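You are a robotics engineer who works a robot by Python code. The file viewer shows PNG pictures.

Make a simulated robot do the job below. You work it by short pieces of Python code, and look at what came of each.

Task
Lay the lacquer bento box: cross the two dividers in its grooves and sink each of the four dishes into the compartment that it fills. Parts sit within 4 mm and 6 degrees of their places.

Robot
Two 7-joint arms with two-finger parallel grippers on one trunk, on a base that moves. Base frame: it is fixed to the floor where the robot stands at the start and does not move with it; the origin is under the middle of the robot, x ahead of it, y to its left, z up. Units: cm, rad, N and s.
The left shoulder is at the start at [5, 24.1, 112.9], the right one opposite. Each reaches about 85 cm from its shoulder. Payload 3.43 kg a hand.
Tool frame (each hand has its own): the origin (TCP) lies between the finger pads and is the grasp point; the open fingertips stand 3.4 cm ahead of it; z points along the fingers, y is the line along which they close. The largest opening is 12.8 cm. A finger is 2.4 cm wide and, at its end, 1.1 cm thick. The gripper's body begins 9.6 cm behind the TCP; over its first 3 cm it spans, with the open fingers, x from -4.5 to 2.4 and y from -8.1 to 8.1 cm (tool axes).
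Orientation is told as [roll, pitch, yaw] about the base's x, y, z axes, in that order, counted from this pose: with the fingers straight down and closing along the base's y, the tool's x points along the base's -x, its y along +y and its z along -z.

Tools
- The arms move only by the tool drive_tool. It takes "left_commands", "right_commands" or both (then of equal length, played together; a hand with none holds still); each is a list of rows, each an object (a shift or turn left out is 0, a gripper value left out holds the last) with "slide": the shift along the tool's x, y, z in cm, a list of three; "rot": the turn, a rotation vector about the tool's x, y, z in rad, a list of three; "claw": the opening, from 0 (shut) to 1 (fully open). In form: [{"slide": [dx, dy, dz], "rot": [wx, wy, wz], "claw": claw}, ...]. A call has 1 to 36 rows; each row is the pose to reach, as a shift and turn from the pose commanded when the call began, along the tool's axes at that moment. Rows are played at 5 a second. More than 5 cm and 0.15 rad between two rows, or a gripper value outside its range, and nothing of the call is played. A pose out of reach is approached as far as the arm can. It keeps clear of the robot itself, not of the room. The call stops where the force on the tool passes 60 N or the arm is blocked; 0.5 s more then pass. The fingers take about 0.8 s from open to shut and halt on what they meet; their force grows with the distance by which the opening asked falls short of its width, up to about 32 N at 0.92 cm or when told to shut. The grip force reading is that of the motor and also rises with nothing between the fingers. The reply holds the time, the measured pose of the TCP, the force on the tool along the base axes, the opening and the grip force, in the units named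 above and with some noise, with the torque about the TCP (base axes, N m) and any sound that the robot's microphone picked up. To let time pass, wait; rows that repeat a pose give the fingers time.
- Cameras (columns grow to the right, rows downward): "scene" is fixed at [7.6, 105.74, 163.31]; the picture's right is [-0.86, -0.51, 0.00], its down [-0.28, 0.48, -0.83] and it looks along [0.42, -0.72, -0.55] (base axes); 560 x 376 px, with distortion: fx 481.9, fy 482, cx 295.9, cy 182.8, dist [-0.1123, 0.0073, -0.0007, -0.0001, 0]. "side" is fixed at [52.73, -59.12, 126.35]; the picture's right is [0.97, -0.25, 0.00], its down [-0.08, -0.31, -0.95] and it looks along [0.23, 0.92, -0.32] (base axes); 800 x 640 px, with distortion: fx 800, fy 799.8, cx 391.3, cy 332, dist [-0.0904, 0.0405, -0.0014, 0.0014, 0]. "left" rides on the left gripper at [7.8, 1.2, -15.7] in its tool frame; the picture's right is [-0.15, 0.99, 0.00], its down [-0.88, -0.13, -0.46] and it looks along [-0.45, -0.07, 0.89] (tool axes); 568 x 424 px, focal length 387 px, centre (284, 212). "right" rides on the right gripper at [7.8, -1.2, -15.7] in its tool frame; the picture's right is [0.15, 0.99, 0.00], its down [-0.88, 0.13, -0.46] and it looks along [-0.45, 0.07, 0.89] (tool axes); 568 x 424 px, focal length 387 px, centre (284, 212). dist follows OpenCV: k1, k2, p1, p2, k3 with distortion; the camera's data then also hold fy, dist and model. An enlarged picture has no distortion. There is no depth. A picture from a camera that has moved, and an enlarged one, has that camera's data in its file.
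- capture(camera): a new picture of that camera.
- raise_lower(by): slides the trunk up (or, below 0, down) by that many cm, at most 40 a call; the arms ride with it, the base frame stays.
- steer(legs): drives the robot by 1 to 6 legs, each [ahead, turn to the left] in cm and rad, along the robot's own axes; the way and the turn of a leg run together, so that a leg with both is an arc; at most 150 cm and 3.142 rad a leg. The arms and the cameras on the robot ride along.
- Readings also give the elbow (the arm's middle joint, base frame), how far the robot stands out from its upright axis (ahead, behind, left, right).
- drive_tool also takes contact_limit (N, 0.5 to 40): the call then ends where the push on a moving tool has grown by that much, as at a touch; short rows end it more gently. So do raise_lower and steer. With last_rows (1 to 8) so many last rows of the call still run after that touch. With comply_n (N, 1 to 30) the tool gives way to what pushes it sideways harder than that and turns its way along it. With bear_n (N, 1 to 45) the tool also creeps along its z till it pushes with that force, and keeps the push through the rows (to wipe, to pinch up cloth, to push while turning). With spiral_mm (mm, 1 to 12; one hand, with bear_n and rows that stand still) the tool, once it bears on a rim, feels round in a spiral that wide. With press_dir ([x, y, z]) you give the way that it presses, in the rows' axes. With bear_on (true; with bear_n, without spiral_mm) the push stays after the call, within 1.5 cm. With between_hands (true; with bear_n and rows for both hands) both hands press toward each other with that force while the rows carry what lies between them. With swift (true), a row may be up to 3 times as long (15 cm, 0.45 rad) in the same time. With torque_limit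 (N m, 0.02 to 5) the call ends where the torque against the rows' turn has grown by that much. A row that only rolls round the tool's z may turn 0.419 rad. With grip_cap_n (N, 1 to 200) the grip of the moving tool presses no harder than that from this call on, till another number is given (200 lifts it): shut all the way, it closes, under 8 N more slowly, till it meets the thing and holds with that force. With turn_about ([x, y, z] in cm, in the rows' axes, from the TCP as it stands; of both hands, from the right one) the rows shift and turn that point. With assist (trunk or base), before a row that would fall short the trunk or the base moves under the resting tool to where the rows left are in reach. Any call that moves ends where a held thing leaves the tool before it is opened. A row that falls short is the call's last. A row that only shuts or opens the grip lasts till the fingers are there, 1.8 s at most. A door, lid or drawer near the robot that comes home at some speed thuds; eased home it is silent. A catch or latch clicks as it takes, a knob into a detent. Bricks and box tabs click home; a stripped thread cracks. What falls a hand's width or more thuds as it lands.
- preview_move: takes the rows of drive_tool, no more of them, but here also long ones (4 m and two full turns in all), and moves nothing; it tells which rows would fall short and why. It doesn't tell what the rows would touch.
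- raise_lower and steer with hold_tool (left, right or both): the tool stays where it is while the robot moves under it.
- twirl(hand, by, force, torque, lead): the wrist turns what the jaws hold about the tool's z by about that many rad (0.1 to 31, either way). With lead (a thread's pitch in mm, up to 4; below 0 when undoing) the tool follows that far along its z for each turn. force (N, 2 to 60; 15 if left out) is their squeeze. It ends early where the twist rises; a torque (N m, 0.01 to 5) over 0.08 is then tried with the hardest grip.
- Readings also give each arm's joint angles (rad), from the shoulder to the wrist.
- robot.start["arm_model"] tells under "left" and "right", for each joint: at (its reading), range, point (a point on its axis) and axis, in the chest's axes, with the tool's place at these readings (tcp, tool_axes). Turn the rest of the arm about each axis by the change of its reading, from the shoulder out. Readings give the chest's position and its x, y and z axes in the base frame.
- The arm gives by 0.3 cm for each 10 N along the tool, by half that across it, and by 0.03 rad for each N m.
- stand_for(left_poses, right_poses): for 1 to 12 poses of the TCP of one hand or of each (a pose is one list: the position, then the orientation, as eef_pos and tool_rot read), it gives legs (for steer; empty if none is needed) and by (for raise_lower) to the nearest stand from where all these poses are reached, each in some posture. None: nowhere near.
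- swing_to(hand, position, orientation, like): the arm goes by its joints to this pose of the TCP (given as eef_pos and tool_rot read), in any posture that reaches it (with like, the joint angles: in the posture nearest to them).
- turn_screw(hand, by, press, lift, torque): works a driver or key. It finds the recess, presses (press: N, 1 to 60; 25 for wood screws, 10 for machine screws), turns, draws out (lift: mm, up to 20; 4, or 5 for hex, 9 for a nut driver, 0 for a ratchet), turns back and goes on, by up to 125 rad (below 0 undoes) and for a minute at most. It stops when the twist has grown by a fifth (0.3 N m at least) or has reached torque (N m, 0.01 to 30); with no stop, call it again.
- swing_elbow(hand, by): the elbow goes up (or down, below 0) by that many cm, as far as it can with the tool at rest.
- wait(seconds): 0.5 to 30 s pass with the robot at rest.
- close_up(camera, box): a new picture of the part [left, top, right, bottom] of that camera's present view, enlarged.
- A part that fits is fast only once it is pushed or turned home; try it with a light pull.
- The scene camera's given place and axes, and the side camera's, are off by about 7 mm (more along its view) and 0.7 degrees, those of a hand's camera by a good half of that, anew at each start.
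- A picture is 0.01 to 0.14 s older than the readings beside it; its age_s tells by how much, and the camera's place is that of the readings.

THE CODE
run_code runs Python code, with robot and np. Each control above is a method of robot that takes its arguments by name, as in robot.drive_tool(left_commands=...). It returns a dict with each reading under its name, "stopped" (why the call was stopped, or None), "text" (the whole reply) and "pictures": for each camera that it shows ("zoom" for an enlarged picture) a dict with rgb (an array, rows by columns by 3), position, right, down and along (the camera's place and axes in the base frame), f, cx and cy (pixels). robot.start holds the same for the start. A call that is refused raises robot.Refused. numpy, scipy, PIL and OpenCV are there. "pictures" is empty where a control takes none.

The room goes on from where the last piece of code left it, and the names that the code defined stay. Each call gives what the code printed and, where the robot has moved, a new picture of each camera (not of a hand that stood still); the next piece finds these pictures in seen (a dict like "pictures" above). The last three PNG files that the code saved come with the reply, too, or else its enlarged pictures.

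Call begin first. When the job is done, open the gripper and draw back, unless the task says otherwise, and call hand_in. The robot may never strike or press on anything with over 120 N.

Request:
begin()

```text
The code runs in /workdir/runs/start0.
clock: 0.0
left_eef_pos: [37.95, 28.16, 116.99]
left_tool_rot: [0.0, 0.002, 0.0]
left_force: [0.1, 0.4, 0.3]
left_ft_torque: [-0.03, 0.04, 0.06]
left_gripper_width: 12.78
left_finger_force: 0.0
left_joint angles: [-0.283, 2.396, 0.728, 1.698, 2.398, -1.705, 0.614]
left_elbow: [12.9, 44.31, 135.15]
right_eef_pos: [42.87, -9.46, 107.3]
right_tool_rot: [0.0, 0.001, 0.001]
right_force: [-0.7, 0.5, 0.3]
right_ft_torque: [0.0, 0.0, 0.03]
right_gripper_width: 12.81
right_finger_force: 0.0
right_joint angles: [1.712, 0.414, -1.173, 1.641, -1.393, 2.011, -1.848]
right_elbow: [33.73, -34.97, 117.86]
trunk travel left (down, up): [-30.0, 10.1]
robot x, y, heading: [-0.11, -0.15, 0.003]
stands out: [47.5, 28.0, 51.6, 41.7]
chest position: [0.1, 0.01, 112.84]
chest axes: [[1.0, 0.0, 0.0], [0.0, 1.0, 0.0], [0.0, 0.0, 1.0]]
at 0 s; pictures: scene, right, left, side
```

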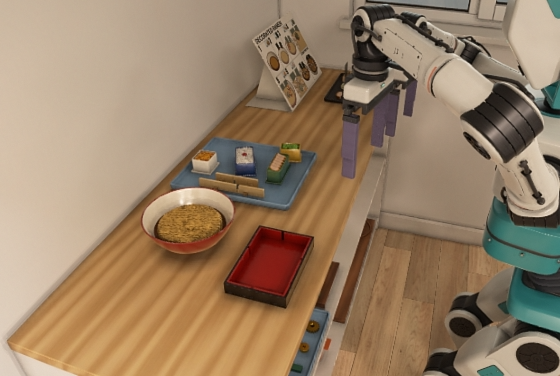

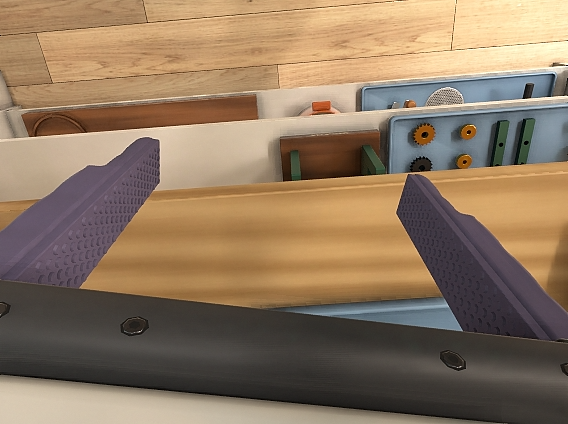

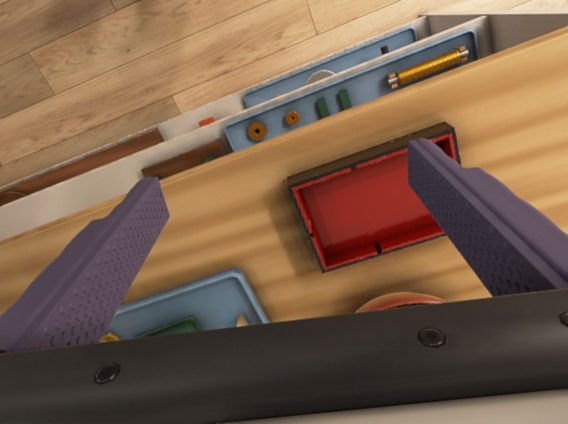

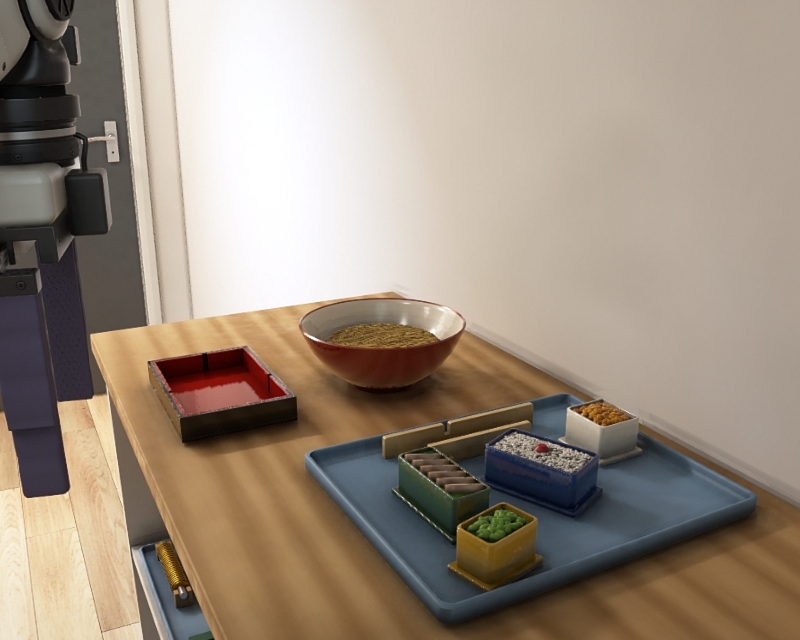

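```python
import numpy as np
from PIL import Image
print(robot.start.keys())
for k,v in robot.start['pictures'].items():
    print(k,{a:b for a,b in v.items() if a!='rgb'})
r=robot.close_up(camera='side',box=[360,370,680,610])
print(r['text'])
print({a:b for a,b in r['pictures']['zoom'].items() if a!='rgb'})
Image.fromarray(r['pictures']['zoom']['rgb']).save('z1.png')
r=robot.close_up(camera='side',box=[130,320,330,470])
Image.fromarray(r['pictures']['zoom']['rgb']).save('z2.png')
r=robot.close_up(camera='scene',box=[160,120,330,230])
Image.fromarray(r['pictures']['zoom']['rgb']).save('z3.png')
print(robot.start['arm_model'])
```

```text
dict_keys(['stopped', 'text', 'clock', 'left_eef_pos', 'left_tool_rot', 'left_force', 'left_ft_torque', 'left_gripper_width', 'left_finger_force', 'left_joint angles', 'left_elbow', 'right_eef_pos', 'right_tool_rot', 'right_force', 'right_ft_torque', 'right_gripper_width', 'right_finger_force', 'right_joint angles', 'right_elbow', 'trunk travel left (down, up)', 'robot x, y, heading', 'stands out', 'chest position', 'chest axes', 'pictures', 'arm_model'])
scene {'position': array([  7.6 , 105.74, 163.31]), 'right': array([-0.8631, -0.505 ,  0.    ]), 'down': array([-0.2799,  0.4784, -0.8324]), 'along': array([ 0.4204, -0.7184, -0.5542]), 'f': 481.9, 'cx': 295.9, 'cy': 182.8, 'fy': 482.0, 'dist': array([-1.123e-01,  7.300e-03, -7.000e-04, -1.000e-04,  0.000e+00]), 'model': 'radial', 'age_s': 0.106}
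right {'position': array([ 35.24, -10.49, 123.01]), 'right': array([-1.460e-01,  9.892e-01,  9.000e-04]), 'down': array([0.8805, 0.1296, 0.4561]), 'along': array([ 0.4511,  0.0674, -0.8899]), 'f': 386.9, 'cx': 284.0, 'cy': 212.0, 'age_s': 0.026}
left {'position': array([ 30.12,  29.42, 132.71]), 'right': array([ 1.462e-01,  9.893e-01, -6.000e-04]), 'down': array([ 0.8801, -0.1298,  0.4567]), 'along': array([ 0.4517, -0.0672, -0.8896]), 'f': 386.9, 'cx': 284.0, 'cy': 212.0, 'age_s': 0.015}
side {'position': array([ 52.73, -59.12, 126.35]), 'right': array([ 0.9693, -0.2459,  0.    ]), 'down': array([-0.0791, -0.3118, -0.9468]), 'along': array([ 0.2328,  0.9178, -0.3217]), 'f': 800.0, 'cx': 391.3, 'cy': 332.0, 'fy': 799.8, 'dist': array([-0.0904,  0.0405, -0.0014,  0.0014,  0.    ]), 'model': 'radial', 'age_s': 0.065}
2.45 times; it has an f, cx and cy of its own
{'position': array([ 52.73, -59.12, 126.35]), 'right': array([ 0.9693, -0.2459,  0.    ]), 'down': array([-0.0791, -0.3118, -0.9468]), 'along': array([ 0.2328,  0.9178, -0.3217]), 'f': 1961.3, 'cx': 77.8, 'cy': -75.2, 'age_s': 0.065}
{'left': {'at': [-0.28222, 2.39704, 0.72763, 1.69803, 2.39721, -1.70449, 0.61453], 'range': [[-1.15192, 2.96706], [-0.40143, 2.56563], [-2.56563, 2.56563], [0.03491, 2.51327], [-2.86234, 2.86234], [-2.00713, 2.00713], [-3.00197, 3.00197]], 'point': [[5.0, 17.68, 0.0], [5.0, 24.12, 0.0], [6.9, 30.42, 6.57], [13.03, 44.15, 22.34], [21.43, 39.88, 25.08], [37.95, 28.23, 27.81], [37.95, 28.23, 22.31]], 'axis': [[0.0, -1.0, 0.0], [0.9604, 0.0, -0.2785], [-0.2048, -0.6777, -0.7063], [0.4979, 0.5491, -0.6713], [-0.8099, 0.5712, -0.1335], [-0.5763, -0.8172, -0.0002], [-0.0002, -0.0001, 1.0]], 'slides': [False, False, False, False, False, False, False], 'tcp': [37.96, 28.23, 4.21], 'tool_axes':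 [[-1.0, -0.0004, -0.0002], [-0.0004, 1.0, 0.0001], [0.0002, 0.0001, -1.0]]}, 'right': {'at': [1.71252, 0.41329, -1.17356, 1.64078, -1.39365, 2.00992, -1.84813], 'range': [[-1.15192, 2.96706], [-0.40143, 2.56563], [-2.56563, 2.56563], [0.03491, 2.51327], [-2.86234, 2.86234], [-2.00713, 2.00713], [-3.00197, 3.00197]], 'point': [[5.0, -17.67, 0.0], [5.0, -24.11, 0.0], [13.43, -27.85, 1.2], [33.73, -34.87, 4.88], [37.96, -27.2, 9.28], [43.02, -9.44, 17.96], [43.02, -9.44, 12.46]], 'axis': [[0.0, -1.0, 0.0], [0.1413, 0.0, -0.99], [0.9066, -0.4016, 0.1294], [-0.2841, -0.3544, 0.8909], [0.2478, 0.8705, 0.4253], [-0.9618, 0.2738, 0.0001], [0.0, 0.0001, -1.0]], 'slides': [False, False, False, False, False, False, False], 'tcp': [43.02, -9.44, -5.64], 'tool_axes': [[-1.0, 0.0001, 0.0], [0.0001, 1.0, 0.0001], [0.0, 0.0001, -1.0]]}}
at 0 s; pictures: z1.png, z2.png, z3.png
```

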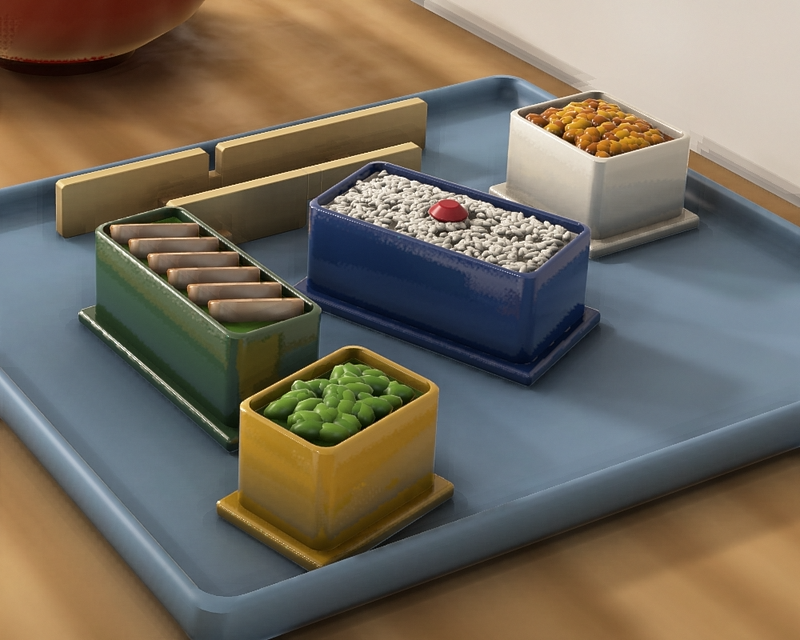

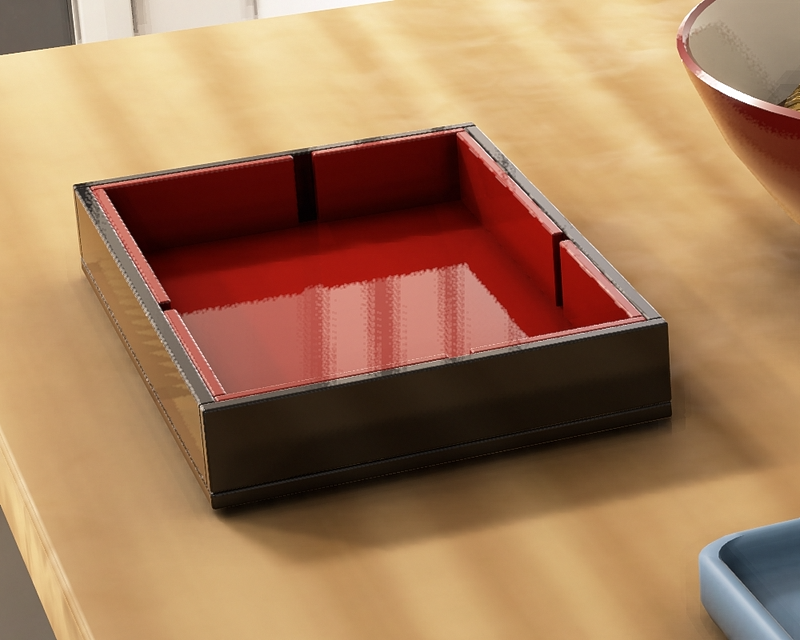

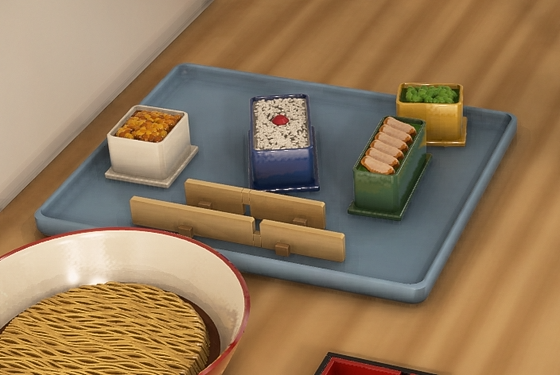

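```python
import cv2, pickle
from scipy.spatial.transform import Rotation as Rot
np.set_printoptions(precision=3,suppress=True,linewidth=150)
R0=np.diag([-1.,1,-1])
def Rof(rpy): return Rot.from_euler('xyz',rpy).as_matrix()@R0
def rpyof(R): return Rot.from_matrix(R@R0).as_euler('xyz')
def ray(c,u,v):
    fy=c.get('fy',c['f'])
    if 'dist' in c:
        K=np.array([[c['f'],0,c['cx']],[0,fy,c['cy']],[0,0,1]])
        x,y=cv2.undistortPoints(np.array([[[u,v]]],float),K,np.array(c['dist']))[0,0]
    else:
        x,y=(u-c['cx'])/c['f'],(v-c['cy'])/fy
    d=x*np.array(c['right'])+y*np.array(c['down'])+np.array(c['along'])
    return np.array(c['position'],float),d/np.linalg.norm(d)
def onz(c,u,v,z):
    o,d=ray(c,u,v); return o+d*(z-o[2])/d[2]
def proj(c,P):
    P=np.atleast_2d(np.array(P,float))-c['position']
    x=P@c['right'];y=P@c['down'];z=P@c['along']
    x=x/z;y=y/z
    if 'dist' in c:
        k1,k2,p1,p2,k3=c['dist'];r2=x*x+y*y;f=1+k1*r2+k2*r2*r2
        x,y=x*f+2*p1*x*y+p2*(r2+2*x*x),y*f+p1*(r2+2*y*y)+2*p2*x*y
    return np.c_[c['cx']+c['f']*x,c['cy']+c.get('fy',c['f'])*y]
def tri(obs):
    A=np.zeros((3,3));b=np.zeros(3);rs=[]
    for c,u,v in obs:
        o,d=ray(c,u,v);M=np.eye(3)-np.outer(d,d);A+=M;b+=M@o;rs.append((o,M))
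    p=np.linalg.solve(A,b)
    return p,np.array([np.linalg.norm(M@(p-o)) for o,M in rs])
def zoom(cam,box,name=None):
    r=robot.close_up(camera=cam,box=[int(b) for b in box]);z=r['pictures']['zoom']
    if name: Image.fromarray(z['rgb']).save(name)
    return z
S=robot.start['pictures']
z1=zoom('side',[360,370,680,610]);z2=zoom('side',[130,320,330,470]);z3=zoom('scene',[160,120,330,230]);z4=zoom('scene',[200,215,340,315],'z4.png')
print('long div top a',tri([(z1,57,182),(z3,345,235)]))
print('long div top b',tri([(z1,425,100),(z3,131,197)]))
print('short div a',tri([(z1,168,203),(z3,326,203)]))
print('short div b',tri([(z1,420,145),(z3,185,180)]))
print('plum',tri([(z1,449,204),(z3,281,118)]))
print('box',tri([(S['side'],181,420),(S['scene'],314,237)]))
print('box',tri([(S['side'],297,396),(S['scene'],260,226)]))
print('box',tri([(S['side'],248,347),(S['scene'],224,281)]))
print('box',tri([(S['side'],148,362),(S['scene'],286,297)]))
print('box bot',tri([(S['side'],150,382),(S['scene'],286,308)]))
print('white',tri([(z1,596,125),(z3,148,124)]))
print('yellow',tri([(z1,340,397),(z3,431,94)]))
print('green',tri([(z1,205,268),(z3,390,146)]))
```

```text
long div top a (array([70.602, 15.645, 88.322]), array([0.204, 0.204]))
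long div top b (array([89.903, 20.164, 88.245]), array([0.066, 0.066]))
short div a (array([74.674, 12.441, 88.383]), array([0.189, 0.189]))
short div b (array([87.607, 15.545, 88.234]), array([0.092, 0.092]))
plum (array([84.234,  5.439, 90.59 ]), array([0.166, 0.166]))
box (array([49.458, 26.101, 87.862]), array([0.326, 0.326]))
box (array([63.119, 29.229, 88.015]), array([0.399, 0.399]))
box (array([59.054, 49.062, 87.849]), array([0.152, 0.152]))
box (array([45.162, 46.197, 87.854]), array([0.301, 0.301]))
box bot (array([45.078, 46.49 , 84.802]), array([0.347, 0.347]))
white (array([94.387, 12.002, 90.114]), array([0.006, 0.006]))
yellow (array([75.08 , -6.024, 90.174]), array([0.211, 0.211]))
green (array([73.503,  3.802, 90.024]), array([0.203, 0.203]))
at 0 s; pictures: z4.png
```

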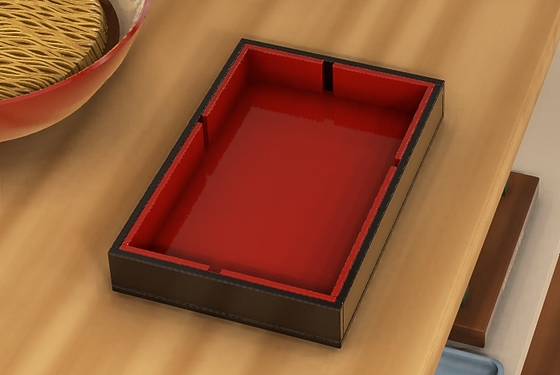

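```python
TH=0.225
U=np.array([np.cos(TH),np.sin(TH),0]);V=np.array([-np.sin(TH),np.cos(TH),0])
def uv(p): p=np.array(p); return np.array([p@U,p@V,p[2]])
def xy(u,v,z): return u*U+v*V+np.array([0,0,z])
for px in [(0,241),(230,155),(568,28)]:
    print(uv(onz(S['left'],*px,84.5)))
for px in [(0,203),(568,165)]:
    print(uv(onz(S['right'],*px,84.5)))
print('bowl',uv(tri([(S['side'],383,322),(S['scene'],187,213)])[0]))
z5=zoom('scene',[380,180,560,376],'z5.png')
poses=[[54.2,37.6,88,0,0,TH],[54.2,37.6,88,0,0,TH+1.57],[94.4,12,90,0,0,TH],[75,-6,90,0,0,TH],[84,5.4,90,0,0,TH],[80,18,88,0,0,TH+1.57]]
for p in (poses,poses[:2]+poses[3:],poses[:2]+poses[5:]):
    r=robot.stand_for(left_poses=p); print(r)
r=robot.stand_for(right_poses=poses); print(r)
```

```text
[ 48.377 -27.351  84.5  ]
[48.647  9.424 84.5  ]
[48.888 51.184 84.5  ]
[ 48.105 -50.78   84.5  ]
[48.502 10.665 84.5  ]
bowl [83.564 21.494 93.289]
{'stopped': None, 'text': 'legs: [[0.0, -0.321], [23.72, 0.0], [0.0, -0.726]]\nby: 0.0', 'legs': [[0.0, -0.321], [23.72, 0.0], [0.0, -0.726]], 'by': 0.0, 'pictures': {}}
{'stopped': None, 'text': 'legs: [[0.0, -0.588], [27.04, 0.0], [0.0, 0.326]]\nby: 0.0', 'legs': [[0.0, -0.588], [27.04, 0.0], [0.0, 0.326]], 'by': 0.0, 'pictures': {}}
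{'stopped': None, 'text': 'legs: [[0.0, -0.321], [23.72, 0.0], [0.0, 0.059]]\nby: 0.0', 'legs': [[0.0, -0.321], [23.72, 0.0], [0.0, 0.059]], 'by': 0.0, 'pictures': {}}
{'stopped': None, 'text': 'legs: [[0.0, -0.321], [23.72, 0.0], [0.0, 1.892]]\nby: 0.0', 'legs': [[0.0, -0.321], [23.72, 0.0], [0.0, 1.892]], 'by': 0.0, 'pictures': {}}
at 0 s; pictures: scene, side, z5.png
```

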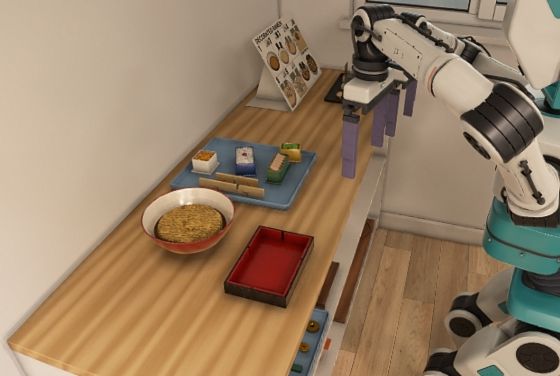

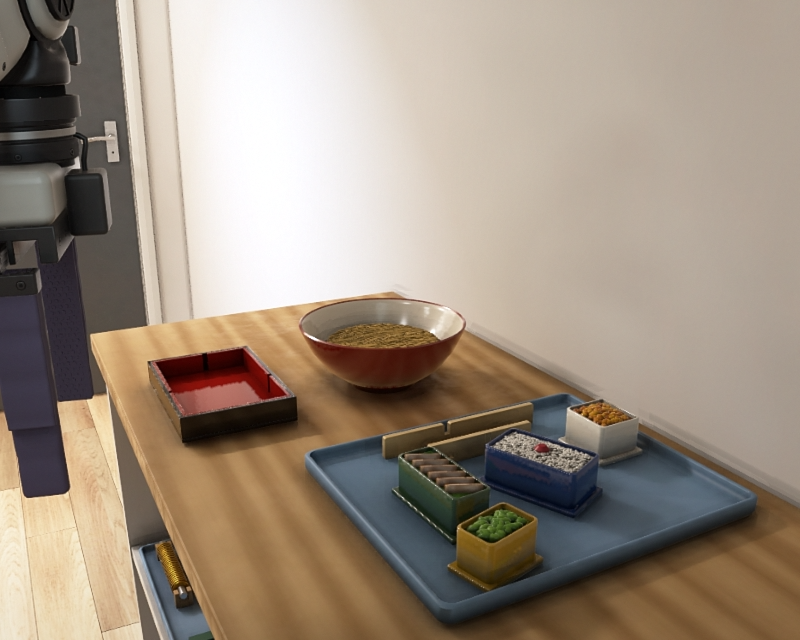

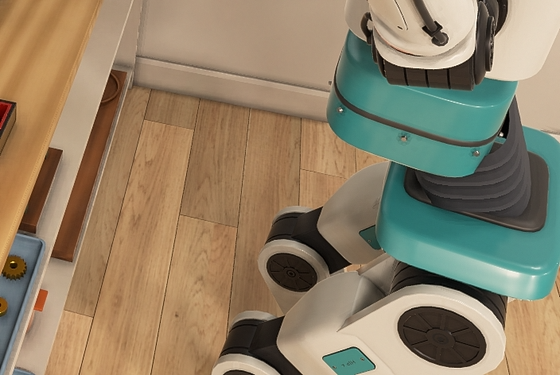

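```python
for n,px,z in [('wheel R centre',(293,270),7),('wheel R front',(260,262),7),('wheel L front',(215,370),7),('wall',(150,90),0),('wall',(320,118),0),('cab',(130,90),0),('cab',(50,370),0)]:
    p=onz(z5,*px,z);print(n,p,uv(p))
for n,px in [('sign',(292,111)),('sign',(246,106)),('tray c',(286,208)),('tray c',(318,153)),('tray c',(216,138)),('tray c',(170,185)),('wall',(10,340)),('wall',(245,103)),('corner',(337,70))]:
    p=onz(S['scene'],*px,85);print(n,p,uv(p))
```

```text
wheel R centre [ 13.052 -39.896   7.   ] [  3.822 -41.802   7.   ]
wheel R front [ 20.    -38.407   7.   ] [ 10.927 -41.901   7.   ]
wheel L front [20.294 -7.138  7.   ] [ 18.19  -11.486   7.   ]
wall [ 66.145 -91.729   0.   ] [  44.012 -104.174    0.   ]
wall [  19.997 -104.269    0.   ] [  -3.77  -106.102    0.   ]
cab [ 71.24  -88.747   0.   ] [  49.644 -102.404    0.   ]
cab [50.44   5.112  0.   ] [50.309 -6.27   0.   ]
sign [ 93.06  -37.376  85.   ] [ 82.375 -57.196  85.   ]
sign [110.793 -32.33   85.   ] [100.787 -56.234  85.   ]
tray c [63.083 16.26  85.   ] [65.12   1.776 85.   ]
tray c [ 69.616 -14.389  85.   ] [ 64.651 -29.558  85.   ]
tray c [104.582  -5.833  85.   ] [100.644 -29.019  85.   ]
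tray c [98.296 23.901 85.   ] [101.15    1.368  85.   ]
wall [88.134 83.845 85.   ] [104.619  62.069  85.   ]
wall [112.767 -34.435  85.   ] [102.242 -58.726  85.   ]
corner [ 97.741 -85.479  85.   ] [  76.206 -105.131   85.   ]
at 0 s; pictures: none, as the robot has not moved
```

```python
from scipy.optimize import least_squares
AM=robot.start['arm_model']
def fk(hand,q,full=False):
    m=AM[hand];R=np.eye(3);t=np.zeros(3);pts=[]
    for i in range(7):
        a=np.array(m['axis'][i]);a/=np.linalg.norm(a);p=np.array(m['point'][i])
        pts.append(R@p+t)
        Ri=Rot.from_rotvec(a*(q[i]-m['at'][i])).as_matrix()
        t=t+R@(p-Ri@p);R=R@Ri
    P=R@np.array(m['tcp'])+t;RT=R@np.array(m['tool_axes']).T
    return (P,RT,np.array(pts)) if full else (P,RT)
for e in (0.035,0.2,0.4,0.6,0.8,1.0,1.3):
    q=np.array(AM['left']['at']);q[3]=e
    P,RT,pts=fk('left',q,True);print(e,np.linalg.norm(pts[5]-pts[1]))
def ik(hand,P,R,q0,base=(0,0,0),cz=112.84,w=0.05):
    Rb=Rot.from_euler('z',base[2]).as_matrix();Pc=Rb.T@(np.array(P)-np.array([base[0],base[1],cz]));Rc=Rb.T@R
    rg=np.array(AM[hand]['range']);q0=np.clip(q0,rg[:,0]+0.03,rg[:,1]-0.03)
    def f(q):
        p,r=fk(hand,q);return np.r_[p-Pc,30*Rot.from_matrix(r@Rc.T).as_rotvec(),w*(q-q0)]
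    s=least_squares(f,q0,bounds=(rg[:,0]+0.02,rg[:,1]-0.02))
    return s.x,np.linalg.norm(s.fun[:6])
tg=[('box0',xy(61,24.7,90),0),('box90',xy(61,24.7,90),1.57),('box-90',xy(61,24.7,90),-1.57),('div',xy(82,-0.5,89),0),('white',xy(94.7,-9.4,92),0),('white90',xy(94.7,-9.4,92),1.57),('white-90',xy(94.7,-9.4,92),-1.57),('blue-90',xy(83.3,-13.6,92),-1.57),('blue90',xy(83.3,-13.6,92),1.57),('yel',xy(72,-22.7,92),0)]
for (bu,bv,h) in [(20.1,-12.4,-1.27),(17,-12,-1.0),(17,-14,-0.8)]:
    b=xy(bu,bv,0);print(bu,bv,h)
    for n,P,y in tg:
        q,e=ik('left',P,Rof([0,0,TH+y]),np.array(AM['left']['at']),(b[0],b[1],TH+h))
        print('  ',n,q,round(e,2))
```

```text
0.035 61.063095205268944
0.2 61.09688195837428
0.4 60.580982414095
0.6 59.459942025598515
0.8 57.74497139538271
1.0 55.453222018515675
1.3 50.985805999131706
20.1 -12.4 -1.27
   box0 [ 0.504  2.546 -2.396  1.851  2.842 -0.565 -0.699] 7.54
   box90 [-1.132  1.689 -1.995  1.914  1.528  1.542  2.604] 0.0
   box-90 [ 0.504  2.546 -2.396  1.85   2.842 -0.565 -2.269] 7.53
   div [ 0.432  2.476 -1.516  1.907  2.406 -0.733  0.339] 0.0
   white [-0.864  1.179  1.337  1.348  1.21  -1.92   0.623] 0.0
   white90 [-0.112  2.269 -1.105  1.348  2.842 -0.962  1.746] 0.0
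   white-90 [-0.952  1.187  1.374  1.348  1.257 -1.887 -0.935] 0.0
   blue-90 [ 0.444  2.327 -1.082  1.891  2.169 -0.984 -0.728] 0.0
   blue90 [-0.083  2.546 -1.082  1.892  2.842 -0.699  1.908] 0.0
   yel [-0.709  1.143  1.042  2.236  1.48  -1.987  1.581] 0.0
17 -12 -1.0
   box0 [ 0.32   2.546 -1.935  1.968  2.842 -0.567 -0.613] 3.62
   box90 [ 0.319  2.546 -1.934  1.968  2.842 -0.566  0.958] 3.62
   box-90 [ 0.32   2.546 -1.935  1.968  2.842 -0.567 -2.183] 3.61
   div [ 0.062  2.258 -0.877  1.754  2.338 -0.85   0.533] 0.0
   white [-0.671  1.926  0.285  1.026  2.03  -1.377  0.577] 0.0
   white90 [-0.626  2.043  0.027  1.025  2.261 -1.274  2.078] 0.0
   white-90 [-0.716  1.885  0.407  1.025  1.949 -1.418 -0.975] 0.0
   blue-90 [-0.452  1.585  0.525  1.636  1.588 -1.644 -0.498] 0.0
   blue90 [-0.423  2.5   -0.496  1.636  2.749 -0.84   2.095] 0.0
   yel [-0.392  2.075  0.183  1.948  1.936 -1.185  1.452] 0.0
17 -14 -0.8
   box0 [ 1.97   2.546 -1.53   2.017  1.379 -1.987  0.229] 2.01
   box90 [ 1.97   2.546 -1.53   2.017  1.379 -1.987  1.799] 2.0
   box-90 [ 1.97   2.546 -1.53   2.017  1.379 -1.987 -1.342] 2.0
   div [-0.571  1.487  0.632  1.656  1.506 -1.635  0.836] 0.0
   white [-1.068  2.244  0.498  0.812  2.265 -1.348  0.464] 0.0
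   white90 [-1.027  2.309  0.302  0.811  2.442 -1.297  1.982] 0.0
   white-90 [-1.106  2.208  0.632  0.811  2.157 -1.384 -1.079] 0.0
   blue-90 [-0.759  2.06   0.508  1.5    1.954 -1.302 -0.598] 0.0
   blue90 [-0.623  2.496 -0.102  1.5    2.588 -0.949  2.217] 0.0
   yel [-0.673  2.37   0.391  1.815  2.121 -1.055  1.322] 0.0
at 0 s; pictures: none, as the robot has not moved
```

```python
import time
def rv(a,t):
    K=np.array([[0,-a[2],a[1]],[a[2],0,-a[0]],[-a[1],a[0],0]]);return np.eye(3)+np.sin(t)*K+(1-np.cos(t))*K@K
AX={h:np.array(AM[h]['axis'])/np.linalg.norm(AM[h]['axis'],axis=1)[:,None] for h in AM}
PT={h:np.array(AM[h]['point']) for h in AM}
def fkj(h,q):
    m=AM[h];R=np.eye(3);t=np.zeros(3);ps=[];as_=[]
    for i in range(7):
        a=AX[h][i];p=PT[h][i];ps.append(R@p+t);as_.append(R@a)
        Ri=rv(a,q[i]-m['at'][i]);t=t+R@(p-Ri@p);R=R@Ri
    P=R@np.array(m['tcp'])+t;RT=R@np.array(m['tool_axes']).T
    ps=np.array(ps);as_=np.array(as_)
    return P,RT,np.r_[np.cross(as_,P-ps).T,30*as_.T],ps
def ik2(h,P,R,q0,base,cz,n=40):
    Rb=rv([0,0,1],base[2]);Pc=Rb.T@(np.array(P)-np.array([base[0],base[1],cz]));Rc=Rb.T@R
    rg=np.array(AM[h]['range']);q=np.array(q0,float)
    for k in range(n):
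        p,r,J,ps=fkj(h,q);E=Rc@r.T
        e=np.r_[Pc-p,30*cv2.Rodrigues(E)[0].ravel()]
        Ji=J.T@np.linalg.inv(J@J.T+0.5*np.eye(6))
        g=np.exp(-(q-rg[:,0])/0.2)-np.exp(-(rg[:,1]-q)/0.2)
        dq=Ji@e+((np.eye(7)-Ji@J)@np.clip(g,-1,1)*0.4 if k<n-6 else 0)
        q=np.clip(q+dq*min(1,0.5/max(1e-9,abs(dq).max())),rg[:,0],rg[:,1])
    mg=np.minimum(q-rg[:,0],rg[:,1]-q)
    return q,np.linalg.norm(e),mg[:6].min(),ps[3]
tg=[('boxA',xy(57,30,91),0),('boxAhi',xy(57,30,102),0),('boxB',xy(64,19,91),0),('div',xy(82,-0.5,90),0),('blue',xy(83.3,-13.6,93),0),('bluehi',xy(80,-13.6,102),0),('yel',xy(72,-22.7,93),0),('white',xy(94.7,-9.4,93),0)]
t0=time.time()
q0=np.array([-0.3,1.5,0.7,1.6,1.5,-1.6,0.5])
for cz in (113,121):
  for h in (-0.4,-0.7,-1.0):
    for bv in (-18,-10,-2):
        b=xy(18,bv,0);out=[]
        for n,P,y in tg:
            q,e,mg,el=ik2('left',P,Rof([0,0,TH+y]),q0,(b[0],b[1],TH+h),cz,30)
            out.append(mg if e<0.3 else -e)
        print(cz,h,bv,np.round(out,2))
print(time.time()-t0)
```

```text
113 -0.4 -18 [ 0.05 -8.52  0.15  0.18 -1.93  0.02 -3.71 -9.14]
113 -0.4 -10 [  0.06  -6.43   0.23   0.07 -12.23  -8.27 -14.53 -32.81]
113 -0.4 -2 [  0.11  -3.9    0.34  -4.96 -22.51 -18.92 -25.4  -57.26]
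113 -0.7 -18 [  0.   -13.41   0.02   0.48   0.4    0.44   0.31   0.07]
113 -0.7 -10 [  0.   -13.63   0.04   0.53   0.22   0.27   0.1   -3.69]
113 -0.7 -2 [  0.   -12.27   0.08   0.31   0.03   0.07  -4.68 -11.2 ]
113 -1.0 -18 [ -1.34 -13.16  -0.83   0.09   0.16  -2.74   0.27   0.4 ]
113 -1.0 -10 [ -1.51 -13.81  -0.55   0.15   0.46   0.32   0.55   0.49]
113 -1.0 -2 [ -1.52 -14.24   0.     0.26   0.49   0.49   0.3    0.24]
121 -0.4 -18 [  0.19   0.     0.31   0.04  -6.64   0.02  -7.25 -11.7 ]
121 -0.4 -10 [  0.2    0.01   0.41  -2.91 -15.85  -8.05 -17.8  -35.74]
121 -0.4 -2 [  0.2    0.05   0.37 -10.77 -25.21 -18.9  -28.01 -23.97]
121 -0.7 -18 [ 0.12 -3.13  0.15  0.62  0.25  0.47  0.22 -4.31]
121 -0.7 -10 [  0.12  -3.08   0.17   0.32   0.09   0.27   0.04 -10.34]
121 -0.7 -2 [  0.12  -2.04   0.19   0.15  -3.39   0.07  -8.59 -17.52]
121 -1.0 -18 [ 0.1  -4.52  0.11  0.25  0.34  0.11  0.42  0.68]
121 -1.0 -10 [ 0.1  -4.8   0.11  0.31  0.67  0.31  0.43  0.29]
121 -1.0 -2 [ 0.1  -4.85  0.12  0.45  0.32  0.54  0.2   0.07]
1.661879539489746
at 0 s; pictures: none, as the robot has not moved
```

```python
rng=np.random.default_rng(0)
def best(h,P,R,base,cz,n=8):
    rg=np.array(AM[h]['range']);res=[]
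    for k in range(n):
        q0=rng.uniform(rg[:,0]*0.8+rg[:,1]*0.2,rg[:,0]*0.2+rg[:,1]*0.8)
        q,e,mg,el=ik2(h,P,R,q0,base,cz,40);res.append((mg if e<0.3 else -e,q,el))
    res.sort(key=lambda x:-x[0]);return res
t0=time.time()
for cz in (113,122):
  for h,bv in ((0,-15),(-0.4,-18),(-0.4,-8),(-0.7,-12),(-0.7,-2),(-1.0,-8),(-1.0,2)):
        b=xy(18,bv,0);out=[];qs=[]
        for n,P,y in tg:
            r=best('left',P,Rof([0,0,TH+y]),(b[0],b[1],TH+h),cz,6)[0];out.append(r[0]);qs.append(r[1])
        print(cz,h,bv,np.round(out,2),qs[0],qs[4])
print(time.time()-t0)
```

```text
113 0 -15 [  0.34   0.51   0.37   0.5  -12.6   -1.46   0.18 -13.81] [ 1.189  1.442 -1.103  1.849  1.549 -1.669  0.394] [ 1.692 -0.212  1.222  0.035  1.976  1.537  3.002]
113 -0.4 -18 [ 0.36  0.56  0.31  0.42  0.5   0.34  0.61 -2.73] [ 1.402  2.202 -1.451  1.957 -1.485  1.518 -2.982] [ 1.782  0.634 -1.848  1.12  -1.352  1.512 -2.286]
113 -0.4 -8 [ 0.29  0.35  0.37  0.46  0.42  0.41  0.46 -5.32] [ 1.013  2.165 -1.197  2.221 -1.387  1.311 -2.652] [ 1.675  0.333 -1.676  0.818 -1.451  1.587 -2.261]
113 -0.7 -12 [0.39 0.48 0.3  0.59 0.38 0.32 0.46 0.5 ] [ 1.8    0.591  1.499  2.123 -1.704 -1.423 -2.011] [ 1.675  1.04  -1.608  1.41  -1.527  1.631 -2.071]
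113 -0.7 -2 [ 0.    0.22  0.17  0.31  0.38  0.34  0.41 -0.62] [-1.118  0.581  1.554  2.399  1.481 -2.005  0.522] [ 1.648  0.738 -1.586  1.154  1.608 -1.627  1.117]
113 -1.0 -8 [0.39 0.47 0.24 0.52 0.51 0.51 0.48 0.47] [ 1.599  1.035  1.499  2.12  -1.608 -1.603 -2.156] [-0.496  1.782  0.437  1.626  1.752 -1.493  1.143]
113 -1.0 2 [0.08 0.19 0.06 0.42 0.34 0.42 0.42 0.56] [ 1.874  0.671  1.407  2.43  -1.705 -1.374 -2.107] [ 1.621  1.169 -1.526  1.414  1.576 -1.664  1.246]
122 0 -15 [  0.49   0.64   0.46   0.41  -3.64  -0.33   0.17 -13.63] [ 0.591  1.368 -0.701  1.821 -1.759  1.516 -2.764] [ 1.212 -0.273 -0.389  0.535  0.239 -1.735  0.447]
122 -0.4 -18 [ 0.44  0.56  0.53  0.58  0.49  0.54  0.53 -2.9 ] [ 1.139  2.13  -1.622  1.929 -1.495  1.1   -2.968] [ 1.423  0.643 -1.48   1.109 -1.678  1.52  -2.278]
122 -0.4 -8 [ 0.32  0.3   0.4   0.44  0.42  0.46  0.57 -5.56] [ 0.457  2.113 -1.152  2.189 -1.468  0.803 -2.585] [ 1.376  0.316 -1.306  0.804  1.297 -1.586  0.861]
122 -0.7 -12 [0.42 0.4  0.34 0.57 0.56 0.31 0.53 0.5 ] [ 1.472  0.611  1.835  2.093 -1.396 -1.432 -2.026] [ 1.478  1.034 -1.606  1.401  1.543 -1.449  1.07 ]
122 -0.7 -2 [ 0.15  0.    0.2   0.43  0.66  0.47  0.4  -0.79] [ 0.499  2.396 -1.564  2.363 -1.507  0.505 -2.509] [ 1.649  0.709 -1.909  1.144 -1.394  1.336 -2.038]
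122 -1.0 -8 [0.42 0.4  0.27 0.75 0.55 0.53 0.38 0.63] [-0.44   2.122 -1.968  2.09   1.37   0.783  0.995] [ 1.072  1.451 -1.187  1.617 -1.634  1.462 -1.983]
122 -1.0 2 [0.05 0.09 0.1  0.69 0.65 0.41 0.44 0.56] [ 0.334  2.511 -1.98   2.393  2.133 -0.093  0.107] [ 1.681  1.147 -1.9    1.405 -1.487  1.353 -1.9  ]
10.552600622177124
at 0 s; pictures: none, as the robot has not moved
```

```python
tg=[('boxA',xy(57,30,91),0),('boxAhi',xy(57,30,102),0),('boxB90',xy(62,24,91),1.57),('div',xy(82,-0.5,90),0),('blue',xy(83.3,-13.6,93),1),('bluehi',xy(80,-13.6,102),1),('yel',xy(72,-22.7,93),0),('white',xy(94.7,-9.4,93),0)]
q0=np.array(AM['right']['at'])
for cz in (116,122):
  for h,bu,bv in ((0.6,18,4),(0.75,18,4),(0.9,18,2),(0.9,16,2),(0.9,18,8),(1.1,16,2)):
        b=xy(bu,bv,0);out=[];qs=[]
        for n,P,y in tg:
            q,e,mg,el=ik2('right',P,Rof([0,0,TH+y]),q0,(b[0],b[1],TH+h),cz,30);out.append(mg if e<0.3 else -e);qs.append(q)
        print(cz,h,bu,bv,np.round(out,2),qs[2],qs[6])
poses=[list(P)+[0,0,TH+y] for n,P,y in tg]
print(robot.stand_for(right_poses=poses)['text'])
```

```text
116 0.6 18 4 [  0.55   0.48   0.53   0.48 -11.74  -9.29   0.51   0.42] [ 1.619  0.424 -1.679  1.596 -1.529  1.481 -2.944] [ 1.196  1.829 -1.255  1.951 -1.501  1.493 -2.407]
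116 0.75 18 4 [  0.55   0.48   0.52   0.47 -11.9   -9.6    0.46   0.4 ] [ 1.623  0.651 -1.682  1.768 -1.546  1.485 -2.848] [ 1.233  2.102 -1.371  2.008 -1.456  1.415 -2.477]
116 0.9 18 2 [  0.54   0.46   0.5    0.5  -11.53  -9.46   0.25   0.39] [ 1.607  0.823 -1.661  1.857 -1.565  1.503 -2.778] [ 1.321  2.319 -1.473  2.062 -1.462  1.415 -2.499]
116 0.9 16 2 [  0.53   0.45   0.5    0.49 -12.85 -10.75   0.3    0.39] [ 1.605  0.84  -1.659  1.808 -1.563  1.504 -2.845] [ 1.305  2.263 -1.461  1.988 -1.454  1.416 -2.517]
116 0.9 18 8 [  0.52   0.45   0.46   0.56 -16.28 -14.49   0.16   0.41] [ 1.57   1.015 -1.618  2.057 -1.593  1.529 -2.769] [ 1.377  2.408 -1.523  1.95  -1.467  1.441 -2.703]
116 1.1 16 2 [  0.5    0.4    0.45   0.62 -15.25 -13.33  -0.66   0.46] [ 1.508  1.172 -1.543  2.007 -1.606  1.554 -2.777] [ 1.401  2.566 -1.56   1.971 -1.469  1.441 -2.656]
122 0.6 18 4 [  0.59   0.52   0.64   0.58 -11.82  -9.23   0.58   0.52] [ 1.544  0.406 -1.768  1.568 -1.595  1.363 -2.945] [ 1.146  1.798 -1.402  1.936 -1.571  1.308 -2.396]
122 0.75 18 4 [  0.59   0.52   0.63   0.61 -11.92  -9.71   0.51   0.53] [ 1.526  0.635 -1.746  1.74  -1.641  1.378 -2.846] [ 1.167  2.055 -1.523  1.992 -1.525  1.211 -2.458]
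122 0.9 18 2 [  0.58   0.5    0.6    0.67 -11.49  -9.5    0.3    0.56] [ 1.485  0.808 -1.697  1.829 -1.678  1.404 -2.778] [ 1.198  2.264 -1.627  2.046 -1.511  1.157 -2.479]
122 0.9 16 2 [  0.58   0.49   0.61   0.66 -12.88 -10.72   0.35   0.54] [ 1.496  0.824 -1.708  1.779 -1.661  1.394 -2.845] [ 1.219  2.212 -1.619  1.972 -1.501  1.185 -2.501]
122 0.9 18 8 [  0.57   0.49   0.49   0.74 -16.27 -14.55   0.21   0.59] [ 1.438  1.    -1.662  2.027 -1.726  1.421 -2.769] [ 1.225  2.351 -1.686  1.934 -1.462  1.149 -2.696]
122 1.1 16 2 [  0.57   0.45   0.54   0.76 -15.24 -13.43   0.08   0.64] [ 1.367  1.154 -1.573  1.978 -1.722  1.431 -2.778] [ 1.078  2.488 -1.752  1.955 -1.351  0.988 -2.677]
legs: [[0.0, 0.464], [16.77, 0.0], [0.0, 0.583]]
by: 0.0
at 0 s; pictures: scene, side
```

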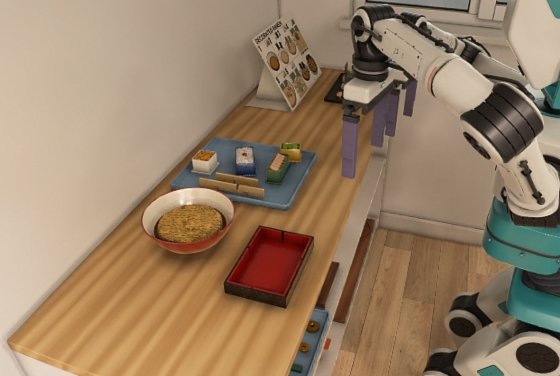

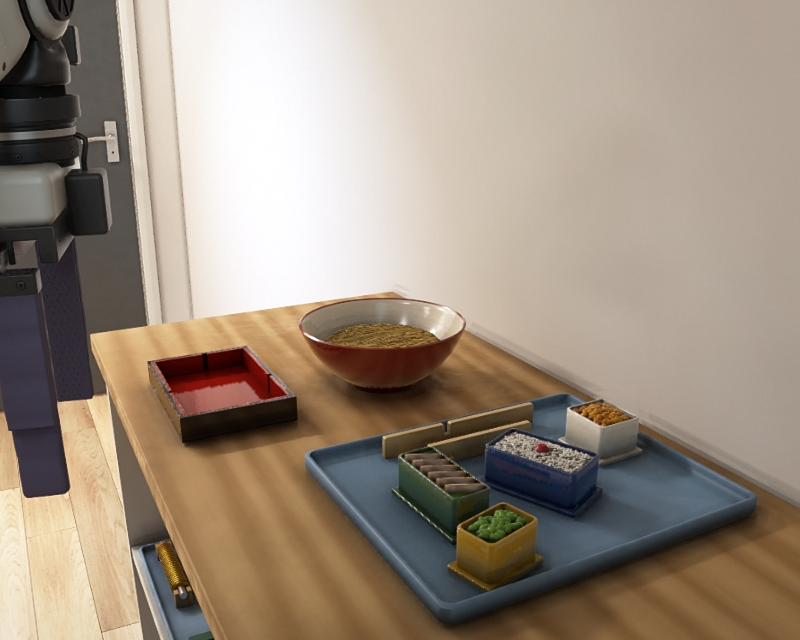

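```python
r=robot.raise_lower(by=7);print(r['stopped'])
r=robot.steer(legs=[[0,0.449],[17.8,0],[0,0.57]]);print(r['text'])
```

```text
None
clock: 6.0
left_eef_pos: [11.73, 55.06, 124.11]
left_tool_rot: [0.0, -0.001, 1.024]
left_force: [-0.3, 0.3, 0.2]
left_ft_torque: [0.05, 0.02, -0.02]
left_gripper_width: 12.78
left_finger_force: 0.1
left_joint angles: [-0.281, 2.4, 0.724, 1.698, 2.4, -1.703, 0.613]
left_elbow: [-14.76, 41.77, 142.33]
right_eef_pos: [46.55, 39.76, 114.31]
right_tool_rot: [0.001, 0.0, 1.024]
right_force: [-0.2, 0.2, 0.1]
right_ft_torque: [0.0, 0.0, -0.01]
right_gripper_width: 12.81
right_finger_force: 0.0
right_joint angles: [1.712, 0.414, -1.173, 1.641, -1.395, 2.011, -1.848]
right_elbow: [63.53, 18.19, 124.75]
trunk travel left (down, up): [-37.0, 3.1]
robot x, y, heading: [16.17, 7.81, 1.022]
stands out: [47.5, 28.0, 51.5, 41.8]
chest position: [16.14, 7.85, 119.83]
chest axes: [[0.5198, 0.8543, -0.0001], [-0.8543, 0.5198, 0.0004], [0.0004, -0.0002, 1.0]]
at 6 s; pictures: scene, right, left, side
```

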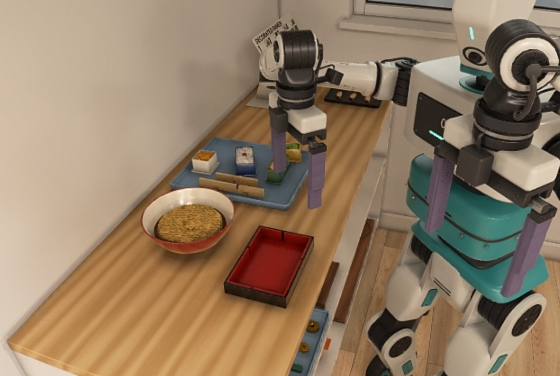

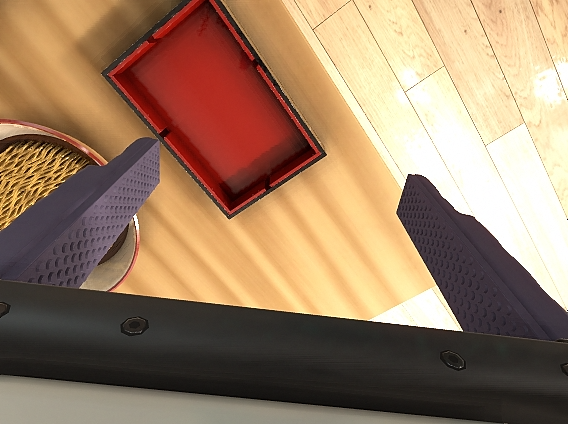

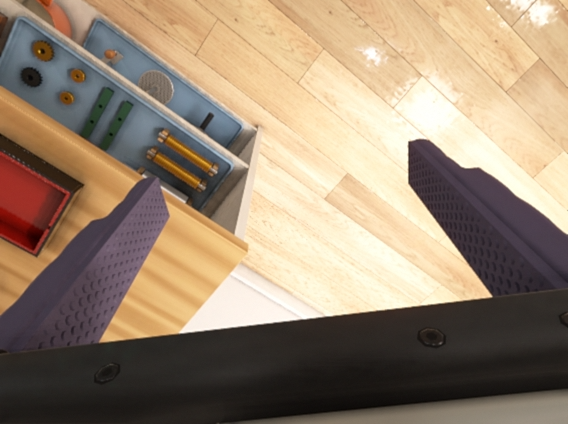

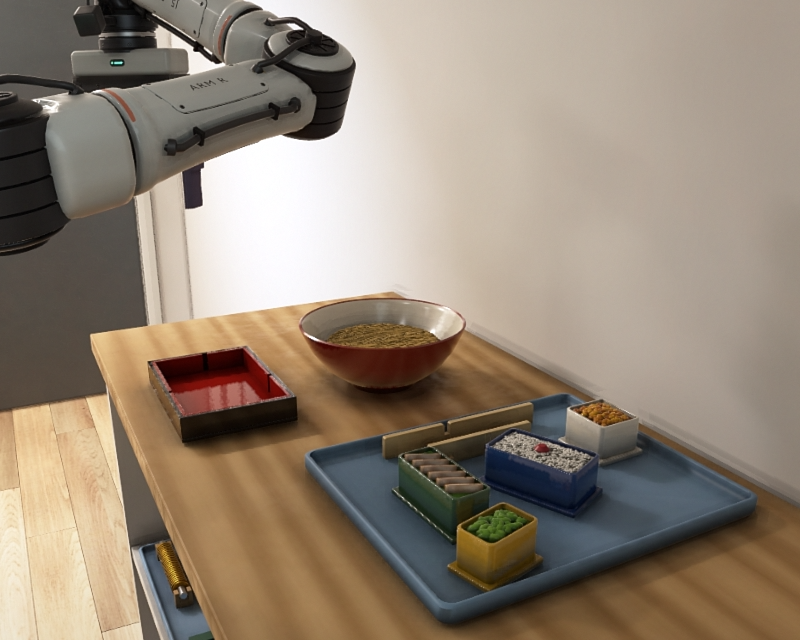

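```python
LAST={}
def st(t=0.5):
    r=robot.wait(seconds=t);LAST.update(r);return r
def pose(h='right',n=2):
    Ps=[];Rs=[]
    for i in range(n):
        r=st();Ps.append(r[h+'_eef_pos']);Rs.append(Rof(r[h+'_tool_rot']))
    return np.mean(Ps,0),Rot.from_matrix(Rs).mean().as_matrix()
def rows_to(P0,Ra,P,R,step=4.0,rstep=0.13,claw=None,hold=0):
    d=Ra.T@(np.array(P)-P0);w=Rot.from_matrix(Ra.T@R).as_rotvec()
    n=int(max(1,np.ceil(np.linalg.norm(d)/step),np.ceil(np.linalg.norm(w)/rstep)))
    rows=[]
    for i in list(range(1,n+1))+[n]*hold:
        row={'slide':[float(x) for x in d*i/n],'rot':[float(x) for x in w*i/n]}
        if claw is not None: row['claw']=float(claw)
        rows.append(row)
    return rows
def rep(r,h='right'):
    print(h,'stop:',r['stopped'],'uvz',uv(r[h+'_eef_pos']),'rot',np.array(r[h+'_tool_rot'])-[0,0,TH],'F',uv(r[h+'_force']),'w',r[h+'_gripper_width'],'g',r[h+'_finger_force'])
    for l in r['text'].split('\n'):
        if not any(l.startswith(k) for k in ('clock','left_','right_','trunk travel','robot x','stands out','chest')): print('  >',l)
def move(P,R,h='right',step=4.0,rstep=0.13,claw=None,hold=0,quiet=False,check=True,**kw):
    P0,Ra=pose(h)
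    rows=rows_to(P0,Ra,P,R,step,rstep,claw,hold)
    if check:
        pv=robot.preview_move(**{h+'_commands':rows})
        if 'short' in pv['text'] and not pv['text'].lower().startswith(('all','no row')): print('PREVIEW',pv['text']);return None
    r=robot.drive_tool(**{h+'_commands':rows},**kw);LAST.update(r)
    if not quiet: rep(r,h)
    return r
def Ry(y,p=0,ro=0): return rv([0,0,1],TH+y)@Rof([ro,p,0])
a=np.array([list(r['right_eef_pos'])+list(r['right_tool_rot'])+list(r['right_force']) for r in [st() for i in range(8)]]);print(a.mean(0),a.std(0))
for i in range(3):
    c=robot.capture(camera='right')['pictures']['right'];print(c['position'],c['along'])
P0,Ra=pose()
print(robot.preview_move(right_commands=rows_to(P0,Ra,xy(63,24.7,99),Ry(0)))['text'])
```

```text
[ 46.79   39.76  114.397   0.001   0.      1.024  -0.      0.      0.013] [0.    0.    0.004 0.    0.    0.    0.52  0.614 0.468]
[ 43.55  32.56 129.93] [ 0.177  0.419 -0.891]
[ 43.55  32.56 129.93] [ 0.177  0.419 -0.891]
[ 43.55  32.56 129.93] [ 0.177  0.419 -0.891]
every row is in reach
at 11 s; pictures: scene, side
```

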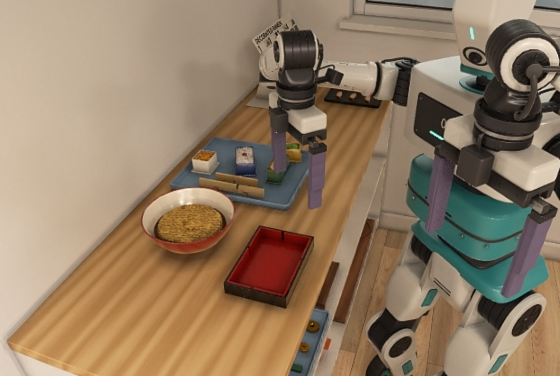

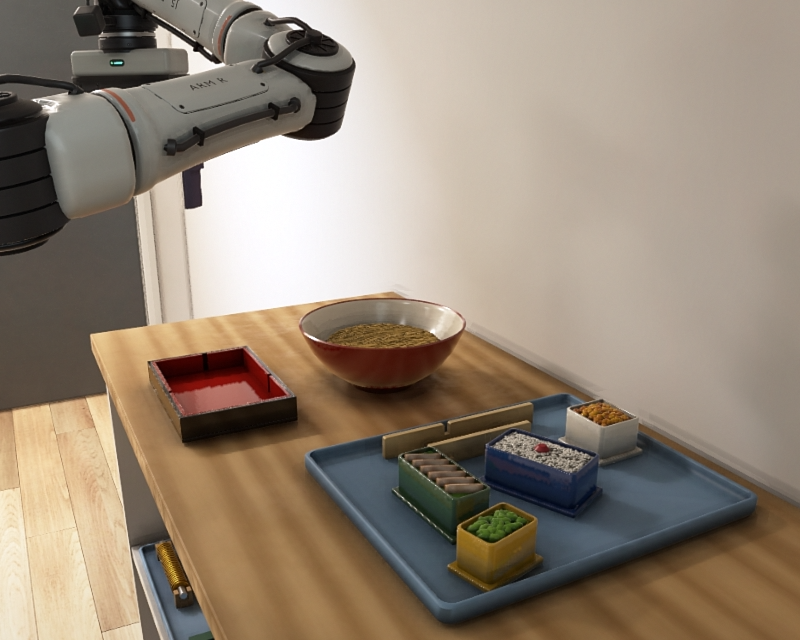

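```python
CMD={}
def reset(h,r=None):
    r=r or st();CMD[h]=[np.array(r[h+'_eef_pos']),Rof(r[h+'_tool_rot']),1]
def blend(h,r):
    P,R,n=CMD[h];Pm=np.array(r[h+'_eef_pos']);Rm=Rof(r[h+'_tool_rot']);n=min(n+1,6)
    if np.linalg.norm(Pm-P)>0.7: print('  (pose off by',uv(Pm-P),')')
    CMD[h]=[P+(Pm-P)/n,Rot.from_rotvec(Rot.from_matrix(Rm@R.T).as_rotvec()/n).as_matrix()@R,n]
reset('right');reset('left')
def move(P=None,R=None,h='right',step=4.0,rstep=0.13,claw=None,hold=0,quiet=False,check=True,bl=True,**kw):
    P0,Ra,n=CMD[h]
    P=P0 if P is None else np.array(P,float);R=Ra if R is None else R
    rows=rows_to(P0,Ra,P,R,step,rstep,claw,hold)
    if check:
        pv=robot.preview_move(**{h+'_commands':rows})
        if 'every row is in reach' not in pv['text']: raise RuntimeError('PREVIEW '+pv['text'])
    r=robot.drive_tool(**{h+'_commands':rows},**kw);LAST.update(r)
    if r['stopped'] or 'bear_n' in kw or 'comply_n' in kw: reset(h,r)
    else:
        CMD[h]=[P,R,n]
        if bl: blend(h,r)
    if not quiet: rep(r,h)
    return r
VIEWS={}
def snap(name,h='right',save=True):
    r=st(0.5)
    c=robot.capture(camera=h)['pictures'][h]
    c=dict(c);c['P']=np.array(r[h+'_eef_pos']);c['R']=Rof(r[h+'_tool_rot']);c['Pc']=CMD[h][0].copy();c['Rc']=CMD[h][1].copy();c['q']=r[h+'_joint angles'];c['chest']=r['chest position'];c['chax']=r['chest axes'];c['hand']=h
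    z=zoom(h,[0,0,568,424]);c['z']=z
    VIEWS[name]=c
    print(name,'meas',uv(c['P']),'cmd',uv(c['Pc']))
    return c
r=move(xy(64,24.7,100),Ry(0))
c=snap('b0');print(c['z']['rgb'].shape,c['z']['f'])
z=zoom('right',[150,60,420,260],'a.png');print(z['rgb'].shape,z['f'])
```

```text
right stop: None uvz [63.634 24.788 99.83 ] rot [ 0.    -0.001  0.   ] F [-0.226  0.359  0.   ] w 12.81 g 0.1
  > right joints allow a turn about the tool's z of: [4.363, -1.571]
b0 meas [63.629 24.809 99.84 ] cmd [63.817 24.744 99.915]
(424, 568, 3) 386.9
(424, 568, 3) 813.9
at 14 s; pictures: scene, right, side, a.png
```

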